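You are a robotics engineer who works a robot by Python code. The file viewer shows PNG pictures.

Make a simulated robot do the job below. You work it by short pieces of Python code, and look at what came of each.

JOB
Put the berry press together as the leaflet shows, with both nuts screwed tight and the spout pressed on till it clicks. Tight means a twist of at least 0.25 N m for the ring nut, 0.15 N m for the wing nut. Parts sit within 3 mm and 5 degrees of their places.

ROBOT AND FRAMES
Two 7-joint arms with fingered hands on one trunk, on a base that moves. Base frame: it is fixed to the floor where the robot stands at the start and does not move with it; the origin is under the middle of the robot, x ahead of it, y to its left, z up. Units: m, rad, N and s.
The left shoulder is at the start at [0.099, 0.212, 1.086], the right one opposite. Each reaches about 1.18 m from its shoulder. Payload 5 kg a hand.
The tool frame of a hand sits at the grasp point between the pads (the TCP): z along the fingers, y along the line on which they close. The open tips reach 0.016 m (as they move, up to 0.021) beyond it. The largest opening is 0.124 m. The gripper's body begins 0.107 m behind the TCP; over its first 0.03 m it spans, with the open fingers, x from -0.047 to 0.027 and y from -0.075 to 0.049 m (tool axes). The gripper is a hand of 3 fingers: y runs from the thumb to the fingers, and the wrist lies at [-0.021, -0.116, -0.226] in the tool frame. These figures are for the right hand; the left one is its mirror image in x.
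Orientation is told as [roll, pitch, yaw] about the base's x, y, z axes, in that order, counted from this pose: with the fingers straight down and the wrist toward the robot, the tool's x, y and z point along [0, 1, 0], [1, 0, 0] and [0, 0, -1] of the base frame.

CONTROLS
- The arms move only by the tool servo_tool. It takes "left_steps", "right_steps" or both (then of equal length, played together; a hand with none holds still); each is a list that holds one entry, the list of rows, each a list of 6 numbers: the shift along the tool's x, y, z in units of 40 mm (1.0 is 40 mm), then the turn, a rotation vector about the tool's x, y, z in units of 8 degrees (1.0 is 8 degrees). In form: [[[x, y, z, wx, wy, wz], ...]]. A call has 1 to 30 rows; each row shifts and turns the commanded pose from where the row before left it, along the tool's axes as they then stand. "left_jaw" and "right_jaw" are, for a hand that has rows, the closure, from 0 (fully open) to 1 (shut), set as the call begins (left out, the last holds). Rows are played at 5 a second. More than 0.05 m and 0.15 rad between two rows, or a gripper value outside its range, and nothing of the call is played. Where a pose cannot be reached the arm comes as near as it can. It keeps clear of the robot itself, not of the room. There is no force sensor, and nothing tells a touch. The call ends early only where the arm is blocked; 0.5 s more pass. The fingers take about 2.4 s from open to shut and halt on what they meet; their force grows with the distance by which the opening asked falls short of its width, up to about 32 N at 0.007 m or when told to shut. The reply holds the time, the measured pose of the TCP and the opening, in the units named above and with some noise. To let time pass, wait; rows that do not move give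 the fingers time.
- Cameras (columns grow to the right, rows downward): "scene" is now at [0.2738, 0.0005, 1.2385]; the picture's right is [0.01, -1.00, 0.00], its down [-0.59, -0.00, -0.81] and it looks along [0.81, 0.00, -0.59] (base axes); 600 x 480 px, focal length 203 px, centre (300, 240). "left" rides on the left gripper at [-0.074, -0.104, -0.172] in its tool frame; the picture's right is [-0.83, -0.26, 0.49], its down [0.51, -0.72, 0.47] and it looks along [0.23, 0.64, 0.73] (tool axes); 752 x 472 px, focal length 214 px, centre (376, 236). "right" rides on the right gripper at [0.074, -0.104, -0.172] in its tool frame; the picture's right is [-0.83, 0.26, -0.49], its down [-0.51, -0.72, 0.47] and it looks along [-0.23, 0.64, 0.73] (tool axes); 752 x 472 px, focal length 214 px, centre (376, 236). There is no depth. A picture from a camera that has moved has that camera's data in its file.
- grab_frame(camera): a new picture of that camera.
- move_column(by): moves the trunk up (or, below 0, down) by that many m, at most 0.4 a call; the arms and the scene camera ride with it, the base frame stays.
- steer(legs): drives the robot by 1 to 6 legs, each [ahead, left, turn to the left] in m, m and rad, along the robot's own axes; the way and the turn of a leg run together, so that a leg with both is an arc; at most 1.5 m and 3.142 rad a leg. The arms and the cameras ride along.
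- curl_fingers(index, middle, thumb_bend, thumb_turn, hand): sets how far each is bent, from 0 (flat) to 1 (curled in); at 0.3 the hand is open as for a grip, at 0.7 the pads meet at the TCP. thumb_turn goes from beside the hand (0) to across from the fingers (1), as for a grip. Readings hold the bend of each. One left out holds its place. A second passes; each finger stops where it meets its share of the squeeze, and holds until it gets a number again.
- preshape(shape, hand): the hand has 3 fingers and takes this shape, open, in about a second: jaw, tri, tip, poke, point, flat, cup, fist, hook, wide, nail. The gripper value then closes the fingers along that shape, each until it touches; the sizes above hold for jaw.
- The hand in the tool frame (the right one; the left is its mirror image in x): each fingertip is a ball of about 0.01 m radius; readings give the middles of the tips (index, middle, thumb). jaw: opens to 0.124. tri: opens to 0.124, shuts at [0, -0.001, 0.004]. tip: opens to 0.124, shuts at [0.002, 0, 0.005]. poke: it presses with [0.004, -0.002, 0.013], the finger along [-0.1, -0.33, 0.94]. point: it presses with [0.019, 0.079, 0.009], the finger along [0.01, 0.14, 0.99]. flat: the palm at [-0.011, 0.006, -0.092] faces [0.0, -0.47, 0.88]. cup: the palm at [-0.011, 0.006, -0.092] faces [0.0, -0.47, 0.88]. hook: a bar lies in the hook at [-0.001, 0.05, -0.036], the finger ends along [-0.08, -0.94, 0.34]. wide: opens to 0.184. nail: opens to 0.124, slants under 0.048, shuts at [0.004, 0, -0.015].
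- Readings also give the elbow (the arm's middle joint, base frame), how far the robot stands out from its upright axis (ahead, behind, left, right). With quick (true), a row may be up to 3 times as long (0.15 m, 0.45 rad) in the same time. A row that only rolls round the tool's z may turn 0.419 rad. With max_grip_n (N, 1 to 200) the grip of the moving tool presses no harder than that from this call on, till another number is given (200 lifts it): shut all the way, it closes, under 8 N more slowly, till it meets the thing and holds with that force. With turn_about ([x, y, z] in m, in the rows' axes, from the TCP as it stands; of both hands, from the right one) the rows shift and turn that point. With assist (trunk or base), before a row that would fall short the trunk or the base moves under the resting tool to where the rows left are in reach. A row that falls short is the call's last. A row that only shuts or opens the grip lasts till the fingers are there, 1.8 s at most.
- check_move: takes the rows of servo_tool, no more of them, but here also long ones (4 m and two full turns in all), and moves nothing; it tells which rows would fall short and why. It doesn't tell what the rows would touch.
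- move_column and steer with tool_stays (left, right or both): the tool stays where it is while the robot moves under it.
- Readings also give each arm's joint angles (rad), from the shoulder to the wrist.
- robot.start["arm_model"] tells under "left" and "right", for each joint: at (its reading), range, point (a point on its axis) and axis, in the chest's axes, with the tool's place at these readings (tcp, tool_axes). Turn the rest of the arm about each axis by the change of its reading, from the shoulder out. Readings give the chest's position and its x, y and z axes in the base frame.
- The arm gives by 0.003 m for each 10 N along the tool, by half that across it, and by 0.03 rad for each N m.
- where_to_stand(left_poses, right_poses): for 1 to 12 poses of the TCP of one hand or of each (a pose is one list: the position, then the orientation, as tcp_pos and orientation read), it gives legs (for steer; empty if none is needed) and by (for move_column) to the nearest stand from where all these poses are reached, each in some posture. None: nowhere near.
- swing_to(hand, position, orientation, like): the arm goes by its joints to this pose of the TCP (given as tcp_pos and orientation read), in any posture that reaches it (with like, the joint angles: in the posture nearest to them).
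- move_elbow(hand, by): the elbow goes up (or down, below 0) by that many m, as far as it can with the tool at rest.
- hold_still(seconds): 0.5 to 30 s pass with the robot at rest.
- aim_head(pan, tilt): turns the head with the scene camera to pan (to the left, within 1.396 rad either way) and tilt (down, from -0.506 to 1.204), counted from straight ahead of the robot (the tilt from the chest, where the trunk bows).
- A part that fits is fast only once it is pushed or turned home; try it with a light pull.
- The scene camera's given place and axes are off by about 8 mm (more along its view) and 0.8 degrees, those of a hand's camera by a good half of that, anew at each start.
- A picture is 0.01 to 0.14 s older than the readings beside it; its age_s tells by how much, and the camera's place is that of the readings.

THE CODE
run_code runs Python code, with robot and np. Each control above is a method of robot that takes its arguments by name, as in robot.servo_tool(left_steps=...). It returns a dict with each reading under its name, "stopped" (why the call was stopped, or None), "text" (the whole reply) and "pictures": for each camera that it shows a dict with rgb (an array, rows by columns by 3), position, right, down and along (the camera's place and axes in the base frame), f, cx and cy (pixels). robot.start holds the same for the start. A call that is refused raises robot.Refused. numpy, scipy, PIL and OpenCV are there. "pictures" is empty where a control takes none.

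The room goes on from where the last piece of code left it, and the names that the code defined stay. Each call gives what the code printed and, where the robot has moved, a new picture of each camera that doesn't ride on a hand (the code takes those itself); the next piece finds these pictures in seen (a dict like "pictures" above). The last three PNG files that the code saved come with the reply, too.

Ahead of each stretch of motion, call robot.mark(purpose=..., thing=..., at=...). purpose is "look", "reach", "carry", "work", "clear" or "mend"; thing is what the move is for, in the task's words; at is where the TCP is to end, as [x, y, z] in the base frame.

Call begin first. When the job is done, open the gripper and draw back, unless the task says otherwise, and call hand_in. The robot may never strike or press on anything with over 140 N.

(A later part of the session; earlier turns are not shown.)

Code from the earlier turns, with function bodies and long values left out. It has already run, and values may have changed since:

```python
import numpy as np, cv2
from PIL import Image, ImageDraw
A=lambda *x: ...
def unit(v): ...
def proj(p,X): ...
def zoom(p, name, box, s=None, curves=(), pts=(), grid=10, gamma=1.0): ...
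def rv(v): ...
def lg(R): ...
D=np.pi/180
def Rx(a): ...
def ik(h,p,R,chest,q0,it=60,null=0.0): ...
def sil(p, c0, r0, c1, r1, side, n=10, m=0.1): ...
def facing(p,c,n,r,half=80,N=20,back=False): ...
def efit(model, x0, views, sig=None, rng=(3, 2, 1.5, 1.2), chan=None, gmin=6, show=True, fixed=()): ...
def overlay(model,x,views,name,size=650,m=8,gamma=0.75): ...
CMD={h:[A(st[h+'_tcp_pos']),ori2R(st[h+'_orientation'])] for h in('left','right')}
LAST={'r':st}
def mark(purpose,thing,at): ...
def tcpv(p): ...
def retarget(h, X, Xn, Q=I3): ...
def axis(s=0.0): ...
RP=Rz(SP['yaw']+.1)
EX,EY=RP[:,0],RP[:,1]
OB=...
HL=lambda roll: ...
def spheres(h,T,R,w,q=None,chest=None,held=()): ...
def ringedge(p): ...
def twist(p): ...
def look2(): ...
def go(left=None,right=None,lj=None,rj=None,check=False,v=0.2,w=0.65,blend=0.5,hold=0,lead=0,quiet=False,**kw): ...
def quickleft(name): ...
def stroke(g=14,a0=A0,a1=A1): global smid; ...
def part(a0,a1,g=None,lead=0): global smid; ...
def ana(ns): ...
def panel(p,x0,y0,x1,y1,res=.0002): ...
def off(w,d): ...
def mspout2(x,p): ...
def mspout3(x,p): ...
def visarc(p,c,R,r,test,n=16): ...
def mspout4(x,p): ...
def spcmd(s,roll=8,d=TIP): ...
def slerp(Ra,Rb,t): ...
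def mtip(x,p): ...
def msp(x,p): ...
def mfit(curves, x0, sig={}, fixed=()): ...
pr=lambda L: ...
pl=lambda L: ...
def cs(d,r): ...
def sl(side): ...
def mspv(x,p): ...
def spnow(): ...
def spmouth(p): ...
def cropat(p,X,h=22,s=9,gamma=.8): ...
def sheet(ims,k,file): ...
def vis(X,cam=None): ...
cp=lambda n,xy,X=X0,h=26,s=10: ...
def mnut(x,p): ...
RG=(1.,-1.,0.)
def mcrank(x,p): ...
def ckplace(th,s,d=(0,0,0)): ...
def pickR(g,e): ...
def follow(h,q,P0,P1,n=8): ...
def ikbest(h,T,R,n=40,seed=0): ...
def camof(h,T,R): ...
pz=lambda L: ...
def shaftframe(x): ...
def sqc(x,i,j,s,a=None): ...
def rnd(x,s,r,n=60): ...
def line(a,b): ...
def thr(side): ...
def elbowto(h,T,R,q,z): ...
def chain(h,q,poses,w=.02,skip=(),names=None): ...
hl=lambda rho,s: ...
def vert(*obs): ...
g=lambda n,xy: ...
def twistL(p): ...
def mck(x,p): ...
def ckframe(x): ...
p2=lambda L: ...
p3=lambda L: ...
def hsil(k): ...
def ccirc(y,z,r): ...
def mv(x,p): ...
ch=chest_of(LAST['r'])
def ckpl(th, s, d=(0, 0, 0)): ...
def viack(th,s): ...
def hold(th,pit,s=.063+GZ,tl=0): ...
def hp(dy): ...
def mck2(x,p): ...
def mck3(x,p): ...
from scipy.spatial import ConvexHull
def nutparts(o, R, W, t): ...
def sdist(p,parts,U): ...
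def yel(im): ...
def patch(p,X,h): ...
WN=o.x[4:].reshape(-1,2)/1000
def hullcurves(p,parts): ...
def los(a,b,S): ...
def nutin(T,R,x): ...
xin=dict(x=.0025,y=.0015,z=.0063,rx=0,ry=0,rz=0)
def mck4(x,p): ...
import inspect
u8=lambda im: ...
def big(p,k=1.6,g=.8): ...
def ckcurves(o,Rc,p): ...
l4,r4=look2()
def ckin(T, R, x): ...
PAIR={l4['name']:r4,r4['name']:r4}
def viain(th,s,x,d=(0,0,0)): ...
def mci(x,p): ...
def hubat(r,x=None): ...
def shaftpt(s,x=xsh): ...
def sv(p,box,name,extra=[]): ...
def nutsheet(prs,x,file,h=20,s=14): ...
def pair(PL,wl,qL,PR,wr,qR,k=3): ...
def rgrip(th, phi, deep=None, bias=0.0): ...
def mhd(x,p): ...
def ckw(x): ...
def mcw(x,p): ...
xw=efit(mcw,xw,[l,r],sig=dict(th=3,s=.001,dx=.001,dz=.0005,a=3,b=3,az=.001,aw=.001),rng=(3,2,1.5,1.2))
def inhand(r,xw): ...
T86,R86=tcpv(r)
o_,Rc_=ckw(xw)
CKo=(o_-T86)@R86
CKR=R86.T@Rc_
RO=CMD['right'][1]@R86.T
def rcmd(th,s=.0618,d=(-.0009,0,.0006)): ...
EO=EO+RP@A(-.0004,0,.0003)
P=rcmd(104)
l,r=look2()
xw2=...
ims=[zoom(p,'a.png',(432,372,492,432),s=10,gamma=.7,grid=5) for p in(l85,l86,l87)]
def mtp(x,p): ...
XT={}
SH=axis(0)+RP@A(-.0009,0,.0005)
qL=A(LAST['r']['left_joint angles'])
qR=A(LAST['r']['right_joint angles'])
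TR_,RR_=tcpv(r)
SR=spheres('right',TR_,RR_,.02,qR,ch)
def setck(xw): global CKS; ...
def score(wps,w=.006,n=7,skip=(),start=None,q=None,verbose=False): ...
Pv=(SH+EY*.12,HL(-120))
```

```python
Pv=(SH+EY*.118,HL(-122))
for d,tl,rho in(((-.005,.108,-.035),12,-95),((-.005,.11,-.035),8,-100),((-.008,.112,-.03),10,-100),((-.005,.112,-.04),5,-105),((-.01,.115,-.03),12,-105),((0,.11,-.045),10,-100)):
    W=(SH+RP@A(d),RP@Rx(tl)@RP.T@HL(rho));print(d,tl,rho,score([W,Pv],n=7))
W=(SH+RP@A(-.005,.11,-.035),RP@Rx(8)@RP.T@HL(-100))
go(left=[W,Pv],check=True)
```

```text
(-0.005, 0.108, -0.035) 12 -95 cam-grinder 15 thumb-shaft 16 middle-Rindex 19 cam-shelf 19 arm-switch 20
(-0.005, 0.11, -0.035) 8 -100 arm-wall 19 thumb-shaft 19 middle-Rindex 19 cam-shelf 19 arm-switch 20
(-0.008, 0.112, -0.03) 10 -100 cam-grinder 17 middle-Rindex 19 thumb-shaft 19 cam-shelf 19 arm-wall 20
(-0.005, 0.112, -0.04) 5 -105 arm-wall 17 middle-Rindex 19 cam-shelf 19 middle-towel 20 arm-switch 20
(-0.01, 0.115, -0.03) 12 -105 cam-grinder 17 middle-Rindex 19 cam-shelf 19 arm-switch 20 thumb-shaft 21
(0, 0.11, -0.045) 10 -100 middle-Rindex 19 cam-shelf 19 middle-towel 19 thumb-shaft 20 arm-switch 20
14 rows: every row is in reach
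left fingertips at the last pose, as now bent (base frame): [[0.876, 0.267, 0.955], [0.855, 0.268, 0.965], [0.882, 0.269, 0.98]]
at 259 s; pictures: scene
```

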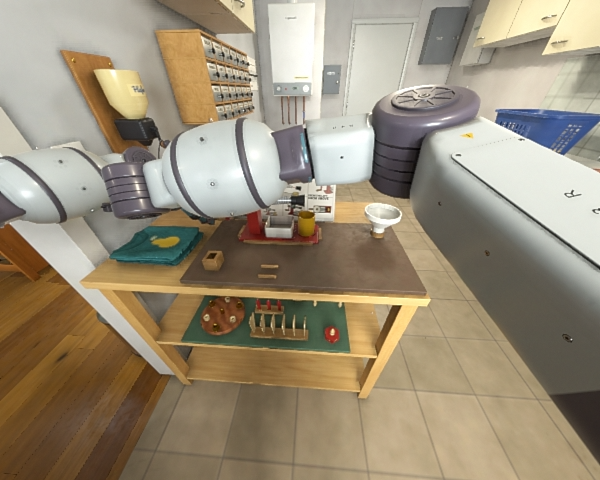

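```python
Rv=HL(-121);Pv=(SH+EY*.117-Rv@A(.0035,.0015,0)+A(0,0,.002),Rv)
mark('carry','wing nut',SH+EY*.085)
go(left=[W,Pv+(.06,)],w=.6)
l,r=look2();print(twistL(l),twist(r),LAST['r']['left_fingertips']);l88_,r88_=l,r
nutsheet([(l,l),(l,r)],xin,'a.png',h=24,s=12)
Image.fromarray(np.vstack([big(l),big(r)])).save('b.png')
```

```text
left tcp [0.8795 0.2693 0.9683] err mm [ 1.1  0.4 -4.7] deg [ 0.03  0.17 -0.02] w 0.0058 elbow [0.49 0.48 1.1 ] q [ 2.2   0.68 -1.64  0.75  2.62 -1.86  1.99] t 262.0
(array([ 0.4,  0.3, -3.3]), array([ 0.06,  0.16, -0.02])) (array([-2.3,  2. , -2.9]), array([ 0.09, -0.13, -0.14])) [[-0.0079, 0.0111, 0.0049], [0.0151, 0.014, 0.0047], [-0.0006, -0.0128, 0.0029]]
at 262 s; pictures: scene, a.png, b.png
```

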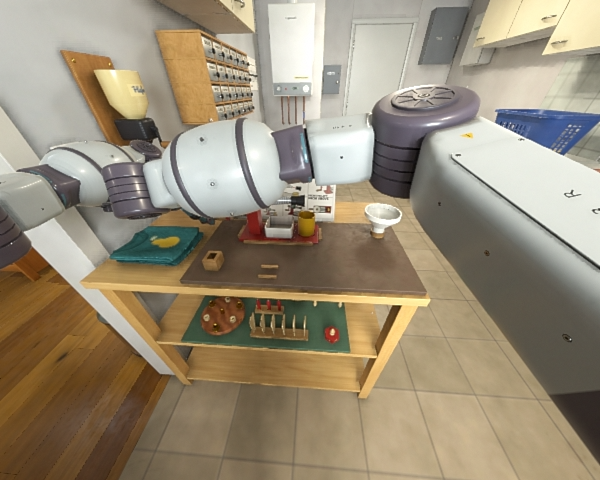

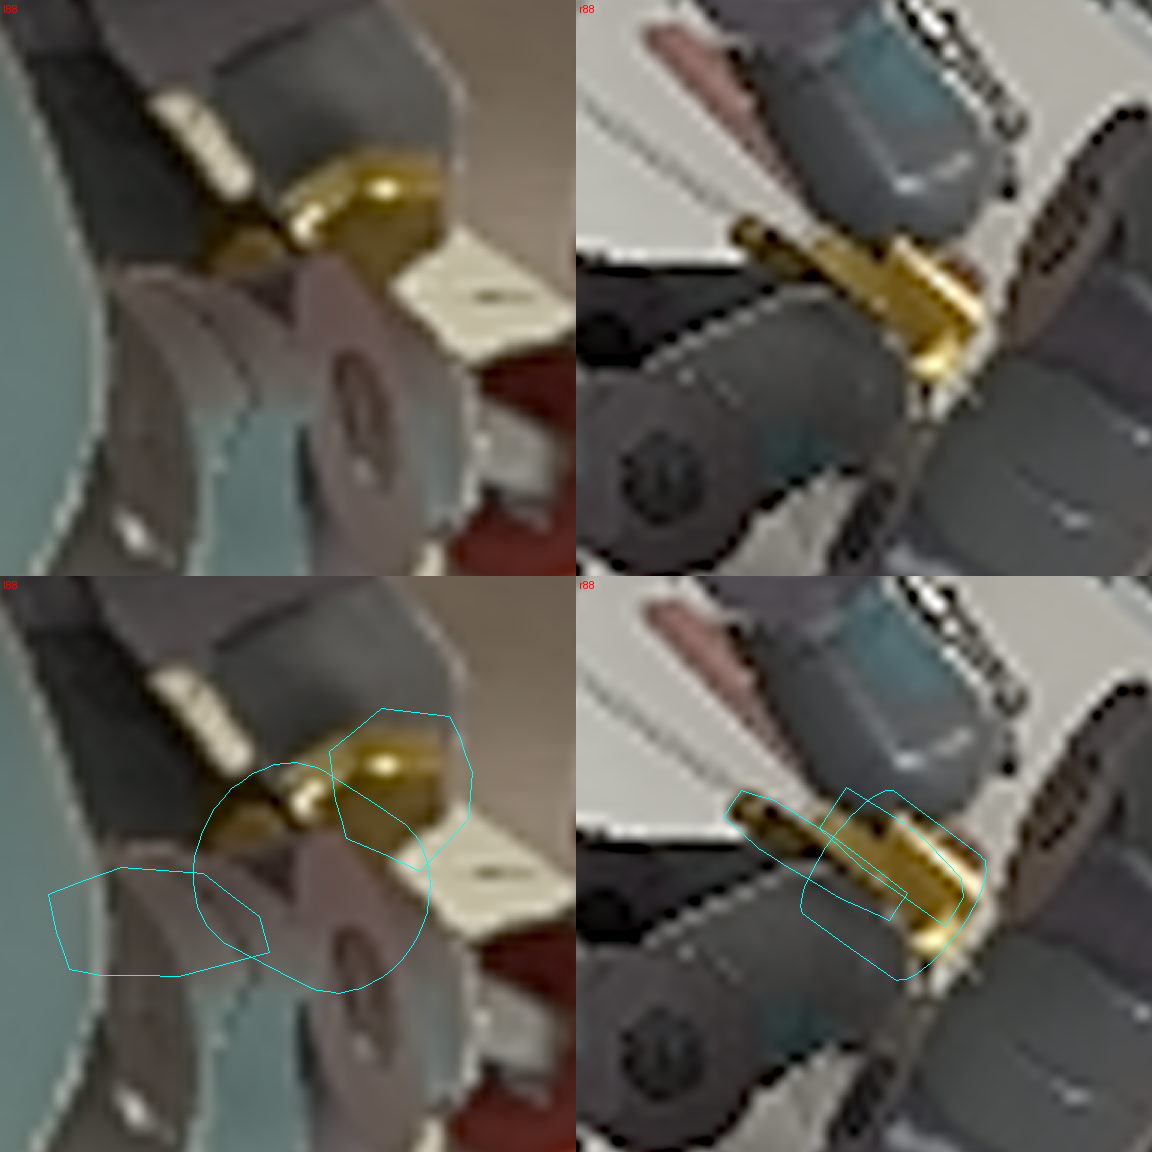

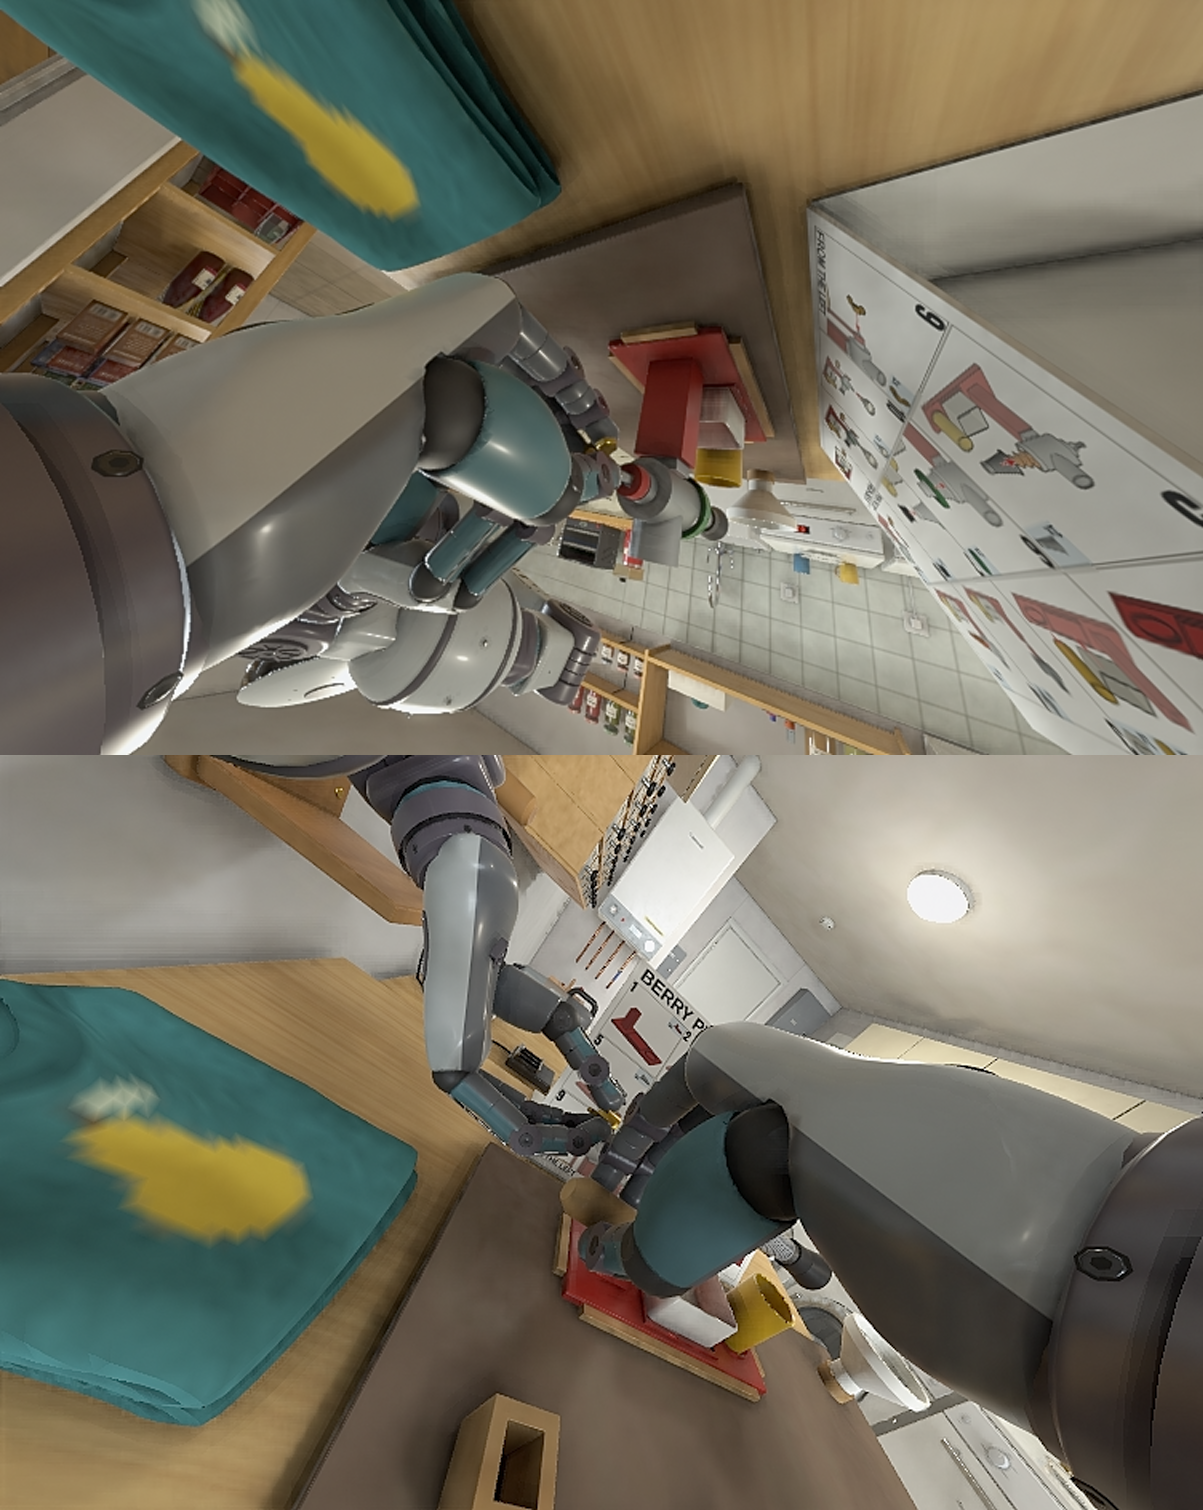

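```python
def stack(cam,n=6):
    ps=[robot.grab_frame(camera=cam)['pictures'][cam]['rgb'].astype(np.float32) for _ in range(n)];return np.mean(ps,0)
l['rgb']=(l['rgb']+3*stack('left',3))/4;r['rgb']=(r['rgb']+3*stack('right',3))/4
a=zoom(l,'a.png',(360,268,404,312),s=20,gamma=.6,grid=5)
b=zoom(r,'a.png',(360,210,394,244),s=880/34+1e-9,gamma=.7,grid=5)
Image.fromarray(np.hstack([a,b])).save('a.png')
T,R=tcpv(l)
for p in(l,r,r4,r85): 
    lp={'l88':l,'r88':l,'r82':l4,'r85':l85}[p['name']];T_,R_=tcpv(lp)
    print(p['name'],np.round(unit(T_-p['position'])@R_,2),round(np.linalg.norm(T_-p['position']),3))
```

```text
a.png box (360, 268, 404, 312) scale 20
a.png box (360, 210, 394, 244) scale 25.882
l88 [0.36 0.47 0.81] 0.211
r88 [-0.94 -0.19  0.28] 0.27
r82 [-0.31  0.94 -0.16] 0.406
r85 [-0.11  0.88  0.46] 0.327
at 262 s; pictures: a.png
```

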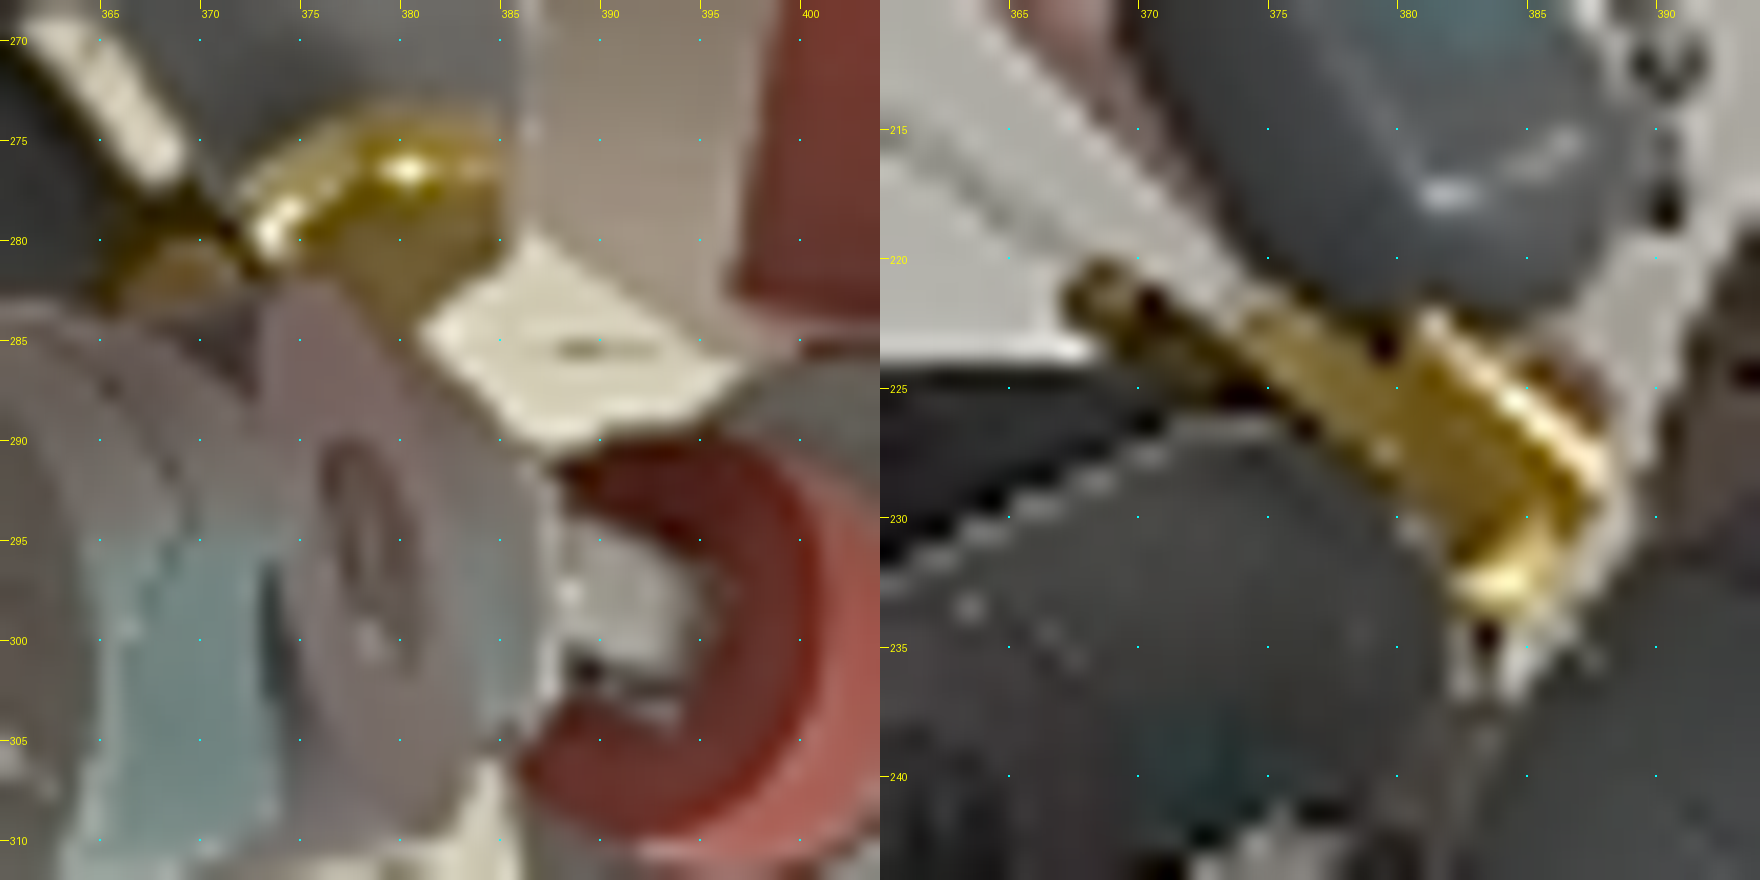

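```python
ims=[]
for lp,p in((l85,r85),(l4,r4),(l87,r87)):
    T_,R_=tcpv(lp);u,v=np.round(proj(p,T_+R_@A(.008,0,.006))).astype(int)
    ims.append(zoom(p,'a.png',(u-12,v-12,u+13,v+13),s=24,gamma=.8,grid=5))
Image.fromarray(np.hstack(ims)).save('a.png')
# the nut as it stood before the pick, for its shape
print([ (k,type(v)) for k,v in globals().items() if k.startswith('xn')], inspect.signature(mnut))
```

```text
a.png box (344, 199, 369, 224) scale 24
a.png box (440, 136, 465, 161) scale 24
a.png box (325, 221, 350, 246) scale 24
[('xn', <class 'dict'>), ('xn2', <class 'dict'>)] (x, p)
at 262 s; pictures: a.png
```

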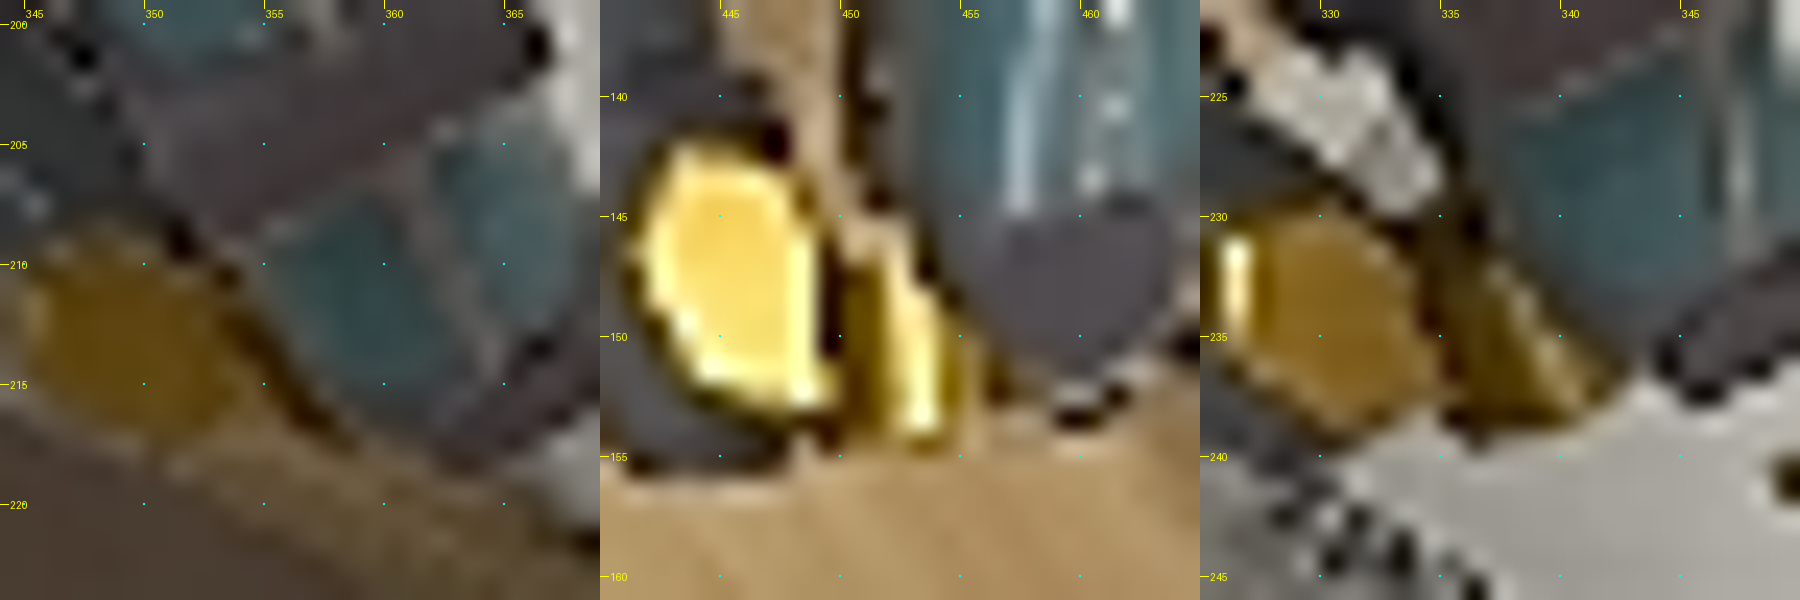

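```python
def wingpoly(x,n=24):
    t=np.linspace(0,2*np.pi,n,endpoint=False);a=x['wa']*D;e=np.c_[x['A']*np.cos(t),x['B']*np.sin(t)]@A([[np.cos(a),np.sin(a)],[-np.sin(a),np.cos(a)]])
    return e+[x['rc'],x['zc']]
LP={'l88':l88,'r88':l88,'r82':l82,'r85':l85,'r87':l87}
def part(k):
    def f(x,p):
        o,Rn=nutin(*TV[p['name']],x);P=nutparts(o,Rn,wingpoly(x),x['t'])[k];v=P[ConvexHull(proj(p,P)).vertices];return np.r_[v,v[:1]]
    return f
TV={k:tcpv(v) for k,v in LP.items()}
HUB,WP,WM=part(0),part(1),part(2)
cur=[(l88,WM,[(385.2,277),(385.2,280.3),(383.2,282.3),(381.3,284.2),(372.3,277.6),(374.8,275.2),(378,273.7),(382,273.3)]),
 (r88,WM,[(367.3,221.6),(369,220.2),(371,221.3),(373,222.6),(368.3,223.5),(370.5,224.8),(374,226.2)]),
 (r88,WP,[(373.7,223.3),(374.8,221.7),(376,225.3),(379,227.8)]),
 (r88,HUB,[(384,223),(387,225.3),(388.3,227.5),(387.3,230.7),(385.5,233.2)]),
 (r82,WP,[(443.2,142.2),(445.5,142.4),(447.7,143.3),(442,144.3),(441.5,147),(442.4,149.6),(444,152),(446.5,153.2)]),
 (r82,HUB,[(451,154.8),(453.5,154.8),(456,153.8)]),
 (r87,WP,[(327,230.7),(330,229.6),(332.5,230.7),(325.5,233),(326.3,236.2),(328.3,238.3),(330.7,239.6),(333.5,238.8)]),
 (r87,HUB,[(336.5,239.5),(339.5,239.1),(342,237.6)]),
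 (r85,WP,[(346.5,209.2),(349,208.6),(345,211),(344.8,213.3),(346.5,215.7),(349,217.2),(351.3,217.6),(353.8,216.6)])]
x0=dict(x=.004,y=.0015,z=.006,rx=0.,ry=0.,rz=0.,rc=.012,zc=.012,A=.0098,B=.0062,wa=65.,t=.0035)
xn3=mfit(cur,x0,sig=dict(x=.003,y=.003,z=.003,rx=6,ry=6,rz=6,rc=.0007,zc=.0007,A=.0007,B=.0007,wa=8,t=.0004))
WN2=wingpoly(xn3);WN0=WN;WN=WN2
nutsheet([(l88,l88),(l88,r88),(l82,r82),(l87,r87)],xn3,'a.png',h=18,s=12)
o,Rn=nutin(*tcpv(l88),xn3);print(np.round((o-SH)@RP*1000,1),np.round(Rn[:,2]@RP,3))
```

```text
x=0.0048(0.0002) y=0.0025(0.0001) z=0.0055(0.0001) rx=-1.1903(1.0526) ry=-0.2016(0.6899) rz=2.7710(0.6586) rc=0.0118(0.0002) zc=0.0120(0.0000) A=0.0092(0.0003) B=0.0064(0.0002) wa=61.6001(3.5764) t=0.0026(0.0003) rms 0.27
[ -1.3 101.8  -1.6] [0.008 1.    0.021]
at 262 s; pictures: a.png
```

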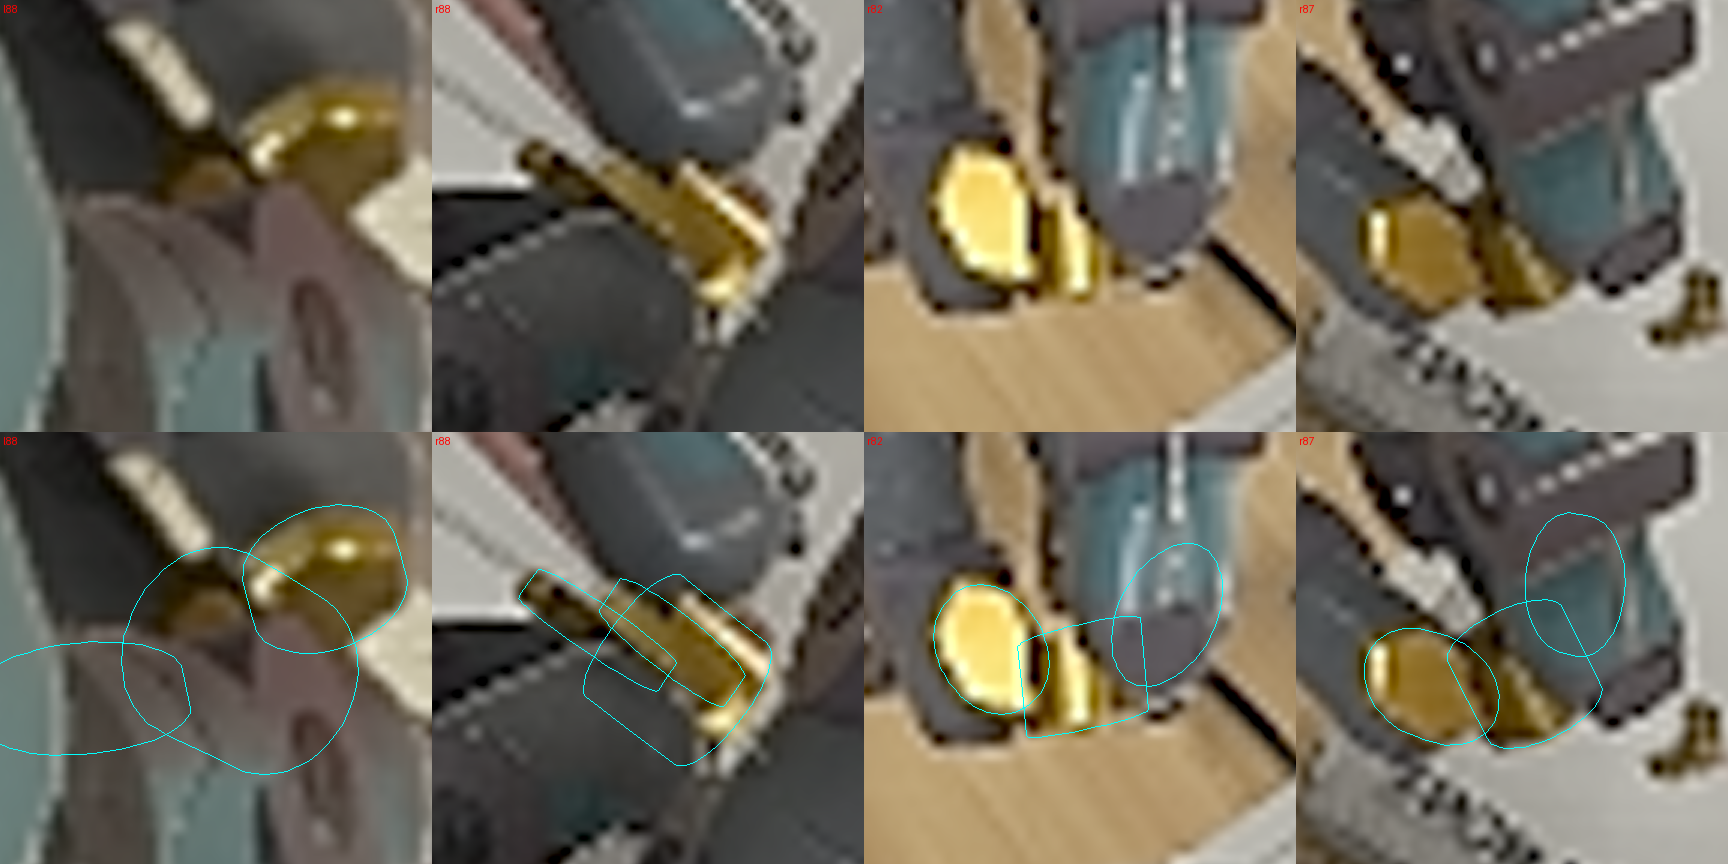

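```python
def thr(k):
    return lambda x,p: sil(p,axis(.058)+RP@A(x['dx'],0,x['dz']),x['rt'],axis(.08)+RP@A(x['dx'],0,x['dz']),x['rt'],k,4,0)
for p in(l87,l88): print(proj(p,thr(1)(dict(dx=-.001,dz=.0005,rt=.003),p))[[0,-1]].round(1),proj(p,thr(-1)(dict(dx=-.001,dz=.0005,rt=.003),p))[[0,-1]].round(1), np.round(unit(SH+EY*.07-p['position'])@RP,2))
def mt2(x,p):
    c=lambda s:axis(s)+RP@A(x['dx'],0,x['dz']);a,b=(.066,.074) if p['name']=='l87' else (.0635,.069)
    return [(sil(p,c(a),x['rt'],c(b),x['rt'],k,8),A(.33,.33,.33)) for k in(1,-1)]
xs2=efit(mt2,dict(dx=-.001,dz=.0005,rt=.003),[l87,l88],sig=dict(dx=.002,dz=.002,rt=.0003),rng=(1.5,1.2))
overlay(mt2,xs2,[l87,l88],'a.png',size=600,m=10)
```

```text
[[460.6 392.8]
 [440.2 385.5]] [[459.9 402.2]
 [439.1 395.1]] [-0.17 -0.74 -0.65]
[[395.3 297.4]
 [386.7 292.2]] [[392.9 302.1]
 [384.1 297.2]] [-0.48 -0.86 -0.18]
dx=-0.0009(0.0001) dz=0.0006(0.0001) rt=0.0031(0.0000) | n 35 med 0.06
at 262 s; pictures: a.png
```

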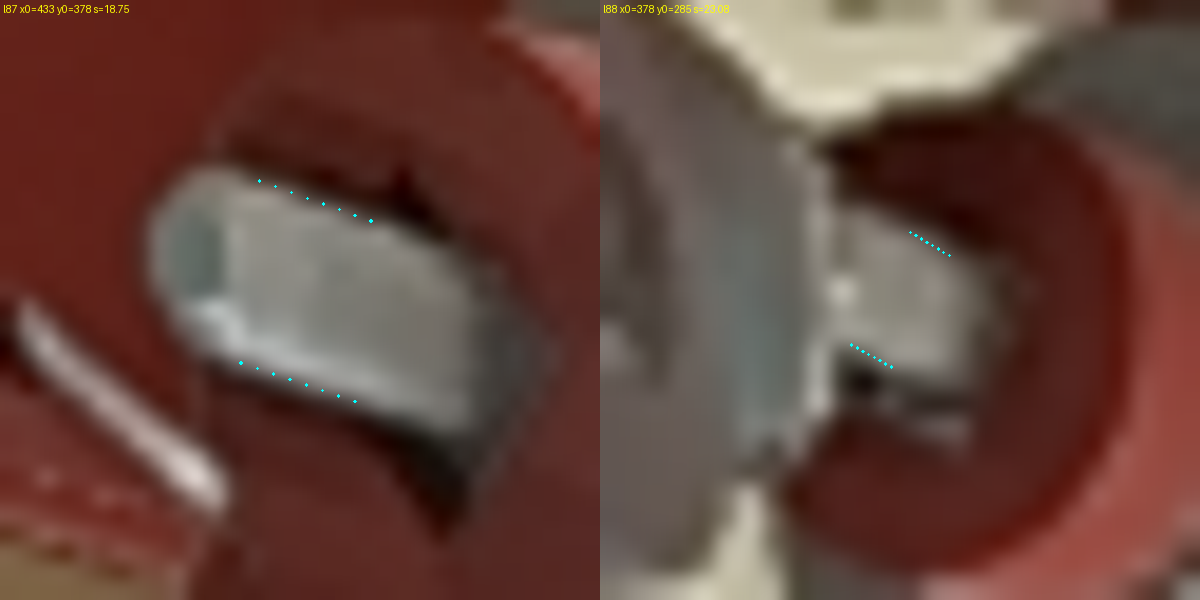

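```python
xin=xn3;SH=axis(0)+RP@A(-.0009,0,.0006)
def nutat(l,x=None):
    o,Rn=nutin(*tcpv(l),x or xin);return np.round((o-SH)@RP*1000,1),np.round(Rn[:,2]@RP,3)
o,Rn=nutin(*tcpv(l88),xin)
P=retarget('left',o,SH+EY*.0782,rv(.7*np.cross(Rn[:,2],EY)))
go(left=[P+(.04,)],blend=.3)
l,r=look2();print(twistL(l),nutat(l));l89_=l
nutsheet([(l88,l88),(l,l),(l,r)],xin,'a.png',h=22,s=11)
```

```text
left tcp [0.88   0.2474 0.9727] err mm [ 1.8  2.1 -1.7] deg [-0.09 -0.04  0.1 ] w 0.0058 elbow [0.49 0.49 1.09] q [ 2.18  0.69 -1.58  0.8   2.59 -1.82  2.04] t 263.5
(array([ 0.8,  1.2, -1.8]), array([ 0.08, -0.04,  0.13])) (array([ 0.4, 79.2,  1.4]), array([-0.   ,  1.   ,  0.007]))
at 264 s; pictures: scene, a.png
```

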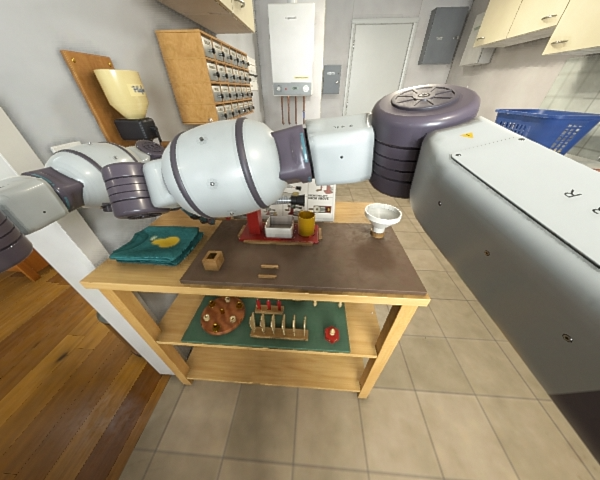

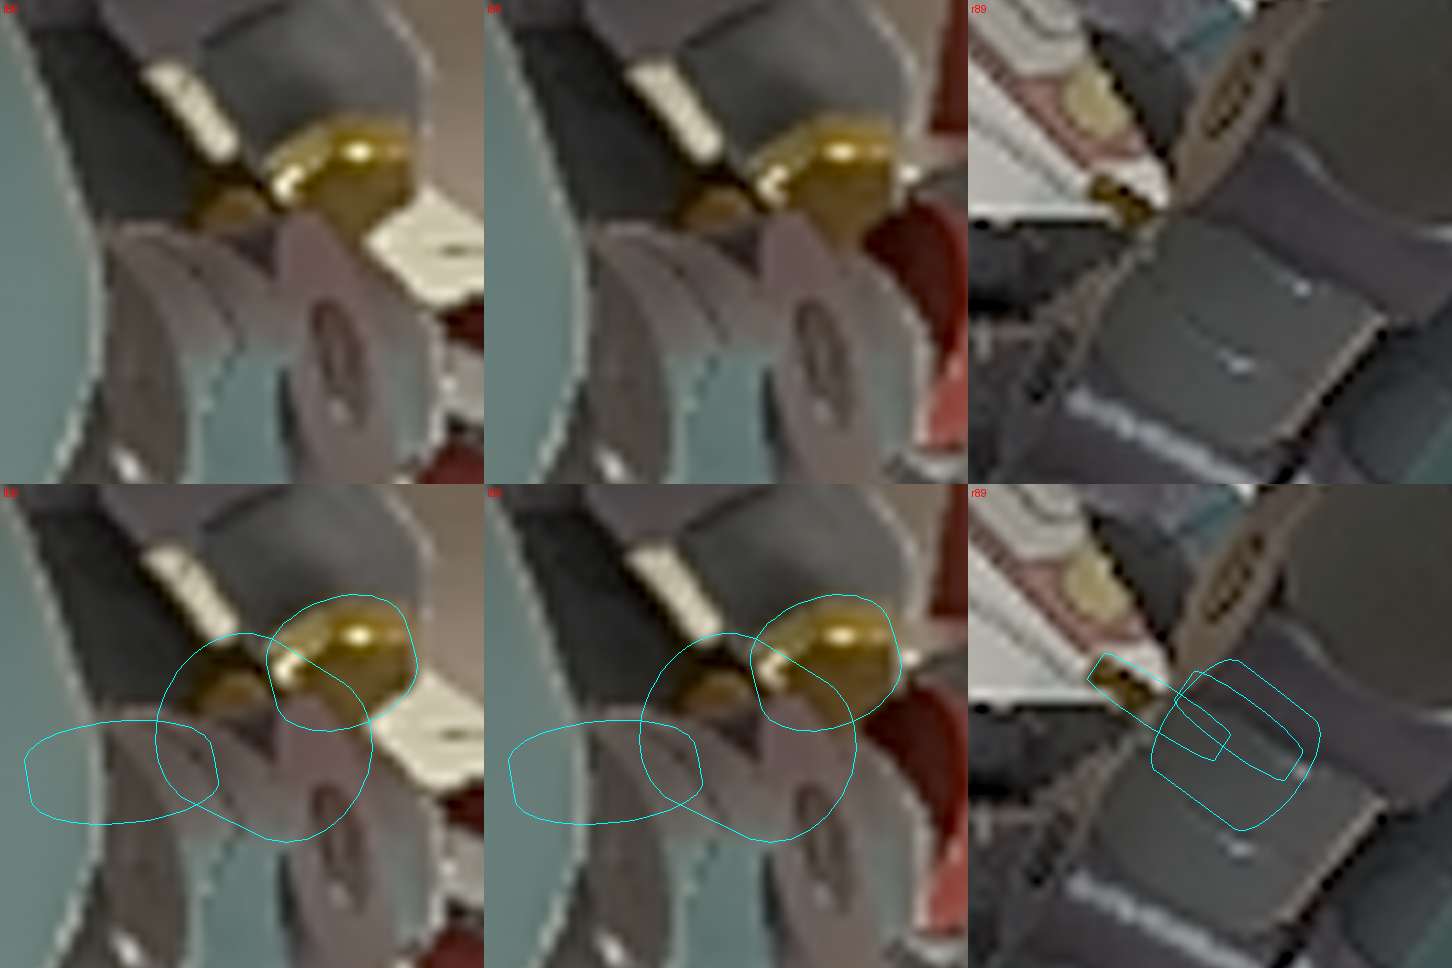

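```python
go(left=[(CMD['left'][0]+RP@A(-.0004,-.0005,-.0014),None,.01),(CMD['left'][0]+RP@A(-.0004,-.003,-.0014),None,.012)],blend=.1)
l,r=look2();print(twistL(l),nutat(l))
```

```text
left tcp [0.8785 0.2458 0.9707] err mm [ 0.8  3.4 -2.3] deg [-0.15  0.03  0.01] w 0.0057 elbow [0.49 0.49 1.09] q [ 2.17  0.69 -1.57  0.81  2.59 -1.81  2.04] t 264.6
(array([ 0.4,  2.8, -2.4]), array([-0.09, -0.01,  0.16])) (array([-0.4, 77.8, -0.5]), array([-0.001,  1.   ,  0.004]))
at 265 s; pictures: scene
```

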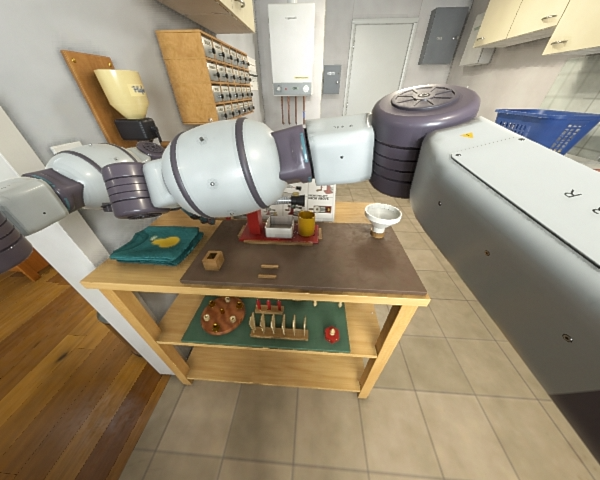

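```python
l90_=l
go(left=[(CMD['left'][0]+RP@A(.0003,-.004,.0004),None,.012)],blend=.1)
l,r=look2();print(twistL(l),nutat(l),LAST['r']['left_fingertips'],twist(r))
nutsheet([(l88,l88),(l90_,l90_),(l,l),(l,r)],xin,'a.png',h=20,s=11)
```

```text
left tcp [0.8787 0.2402 0.97  ] err mm [ 1.   1.9 -3.5] deg [-0.08  0.05  0.05] w 0.0053 elbow [0.49 0.49 1.09] q [ 2.17  0.69 -1.57  0.82  2.59 -1.8   2.05] t 265.9
(array([ 0.9,  1.5, -2.5]), array([-0.09, -0.  ,  0.13])) (array([ 0.4, 72.5, -0.2]), array([-0.   ,  1.   ,  0.003])) [[-0.0079, 0.0111, 0.0049], [0.0151, 0.014, 0.0047], [-0.001, -0.0135, 0.0041]] (array([-2.2,  2. , -2.9]), array([ 0.08, -0.13, -0.15]))
at 266 s; pictures: scene, a.png
```

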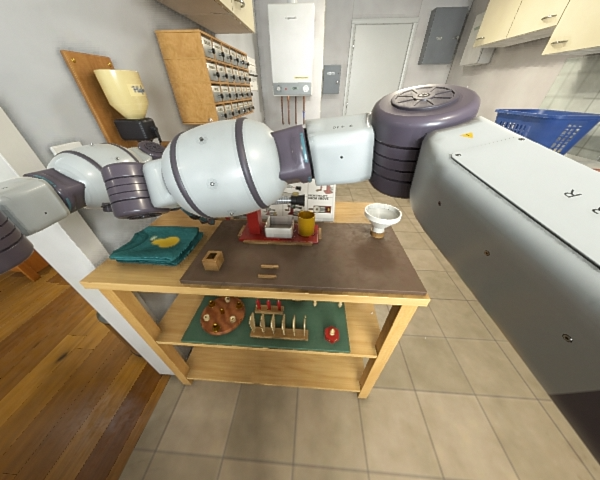

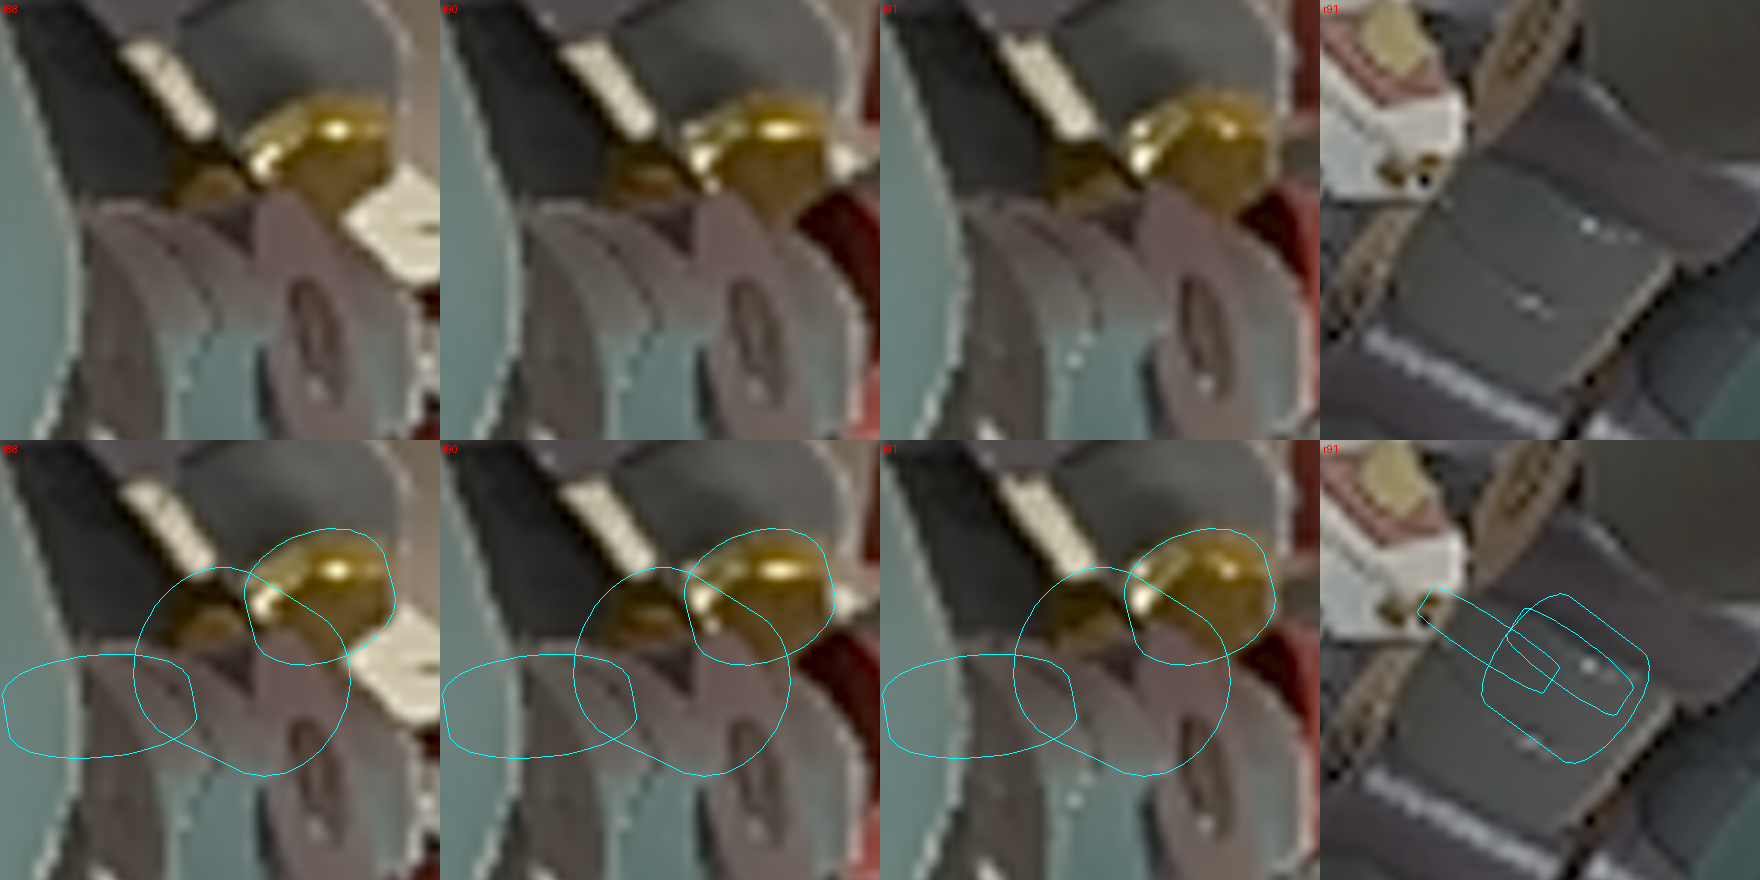

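```python
l91_=l
go(left=[(CMD['left'][0]+RP@A(-.0002,-.004,.0001),None,.012)],blend=.1)
l,r=look2();print(twistL(l),nutat(l),LAST['r']['left_fingertips'],twist(r))
nutsheet([(l88,l88),(l91_,l91_),(l,l),(l,r)],xin,'a.png',h=20,s=11)
```

```text
left tcp [0.8791 0.2365 0.971 ] err mm [ 1.8  2.1 -2.5] deg [-0.03 -0.01  0.02] w 0.0051 elbow [0.49 0.49 1.09] q [ 2.17  0.69 -1.57  0.83  2.59 -1.8   2.05] t 266.8
(array([ 0.7,  1.9, -1.7]), array([-0.07,  0.02,  0.13])) (array([ 0. , 68.8,  0.7]), array([-0.   ,  1.   ,  0.004])) [[-0.0079, 0.0111, 0.0049], [0.0158, 0.0133, 0.0046], [-0.001, -0.0135, 0.0041]] (array([-2.1,  2.1, -2.9]), array([ 0.08, -0.14, -0.15]))
at 267 s; pictures: scene, a.png
```

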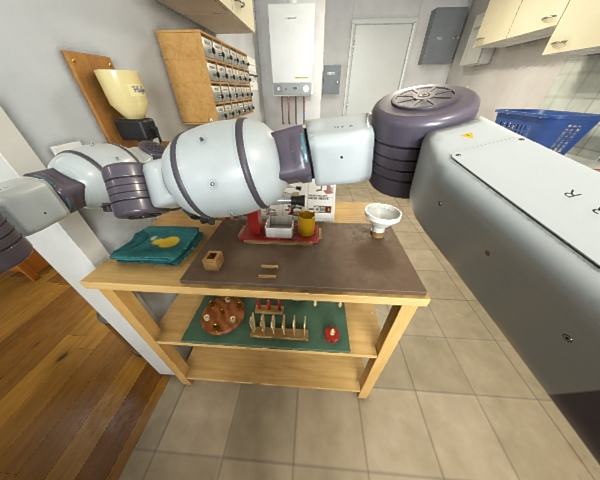

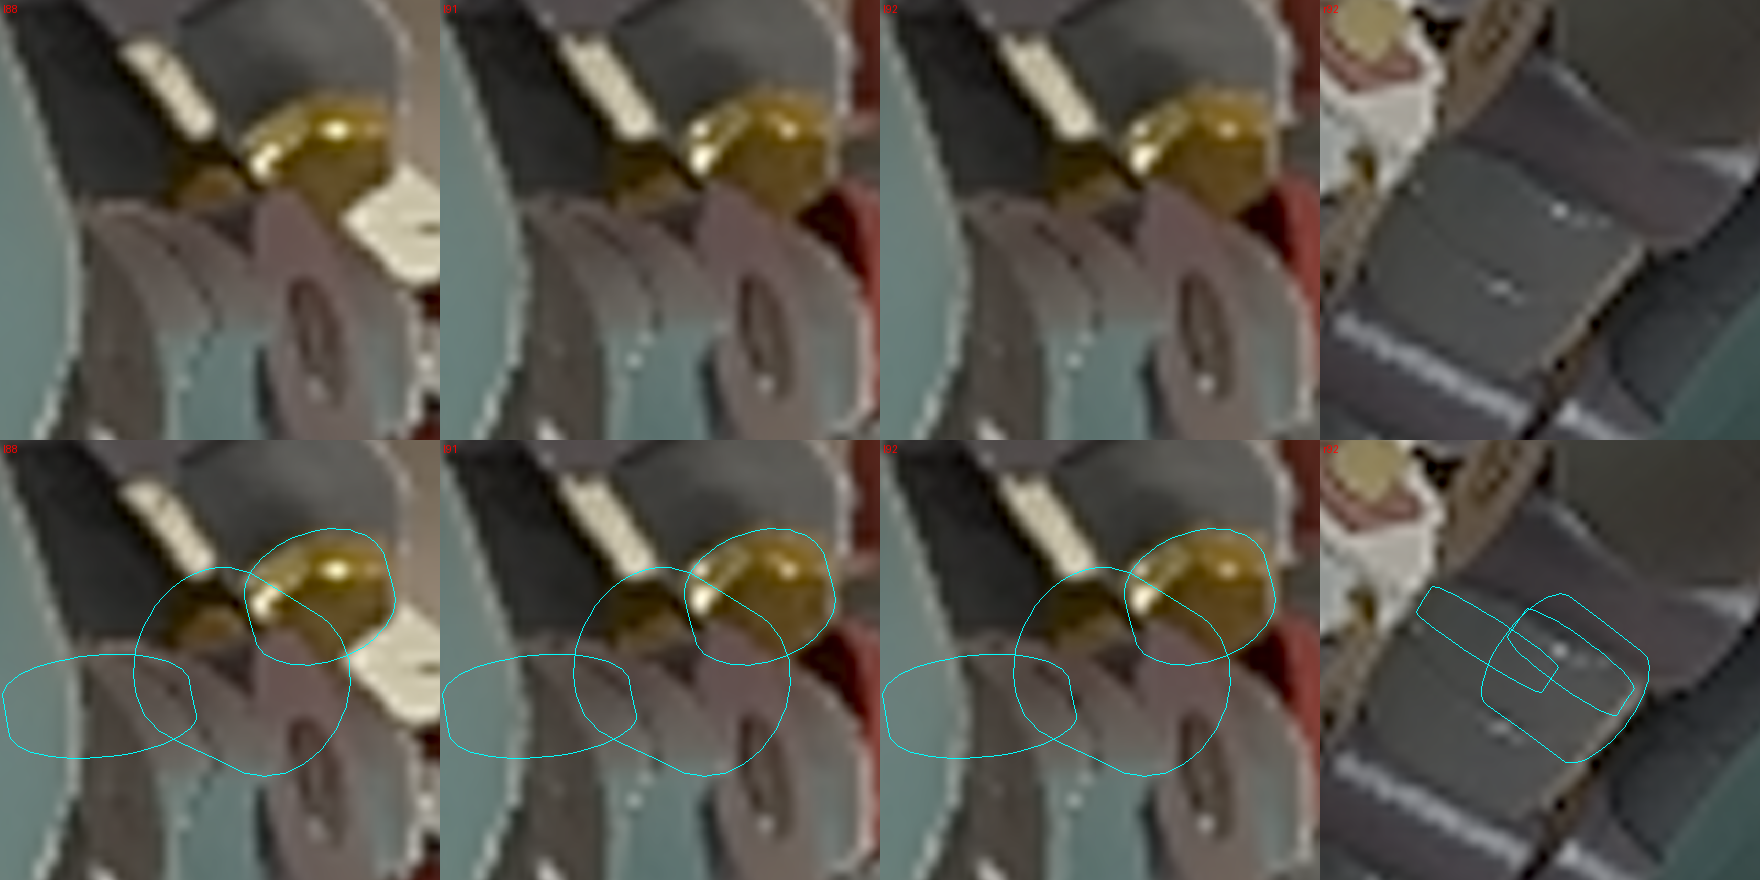

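```python
l92_=l
go(left=[(CMD['left'][0]+RP@A(0,-.003,-.0004),None,.012)],blend=.1)
l,r=look2();print(twistL(l),nutat(l),LAST['r']['left_fingertips'],twist(r))
nutsheet([(l88,l88),(l92_,l92_),(l,l)],xin,'a.png',h=20,s=12)
```

```text
left tcp [0.8787 0.2355 0.9706] err mm [ 1.6  4.1 -2.5] deg [-0.13  0.14  0.14] w 0.0055 elbow [0.49 0.49 1.09] q [ 2.17  0.69 -1.57  0.84  2.59 -1.79  2.06] t 267.5
(array([ 0.4,  3.1, -2.7]), array([-0.08,  0.01,  0.17])) (array([-0.3, 67.1, -0.7]), array([-0.001,  1.   ,  0.004])) [[-0.0079, 0.0111, 0.0049], [0.0152, 0.0122, 0.0036], [-0.001, -0.0135, 0.0041]] (array([-2.4,  2.3, -2.7]), array([ 0.15, -0.05, -0.07]))
at 267 s; pictures: scene, a.png
```

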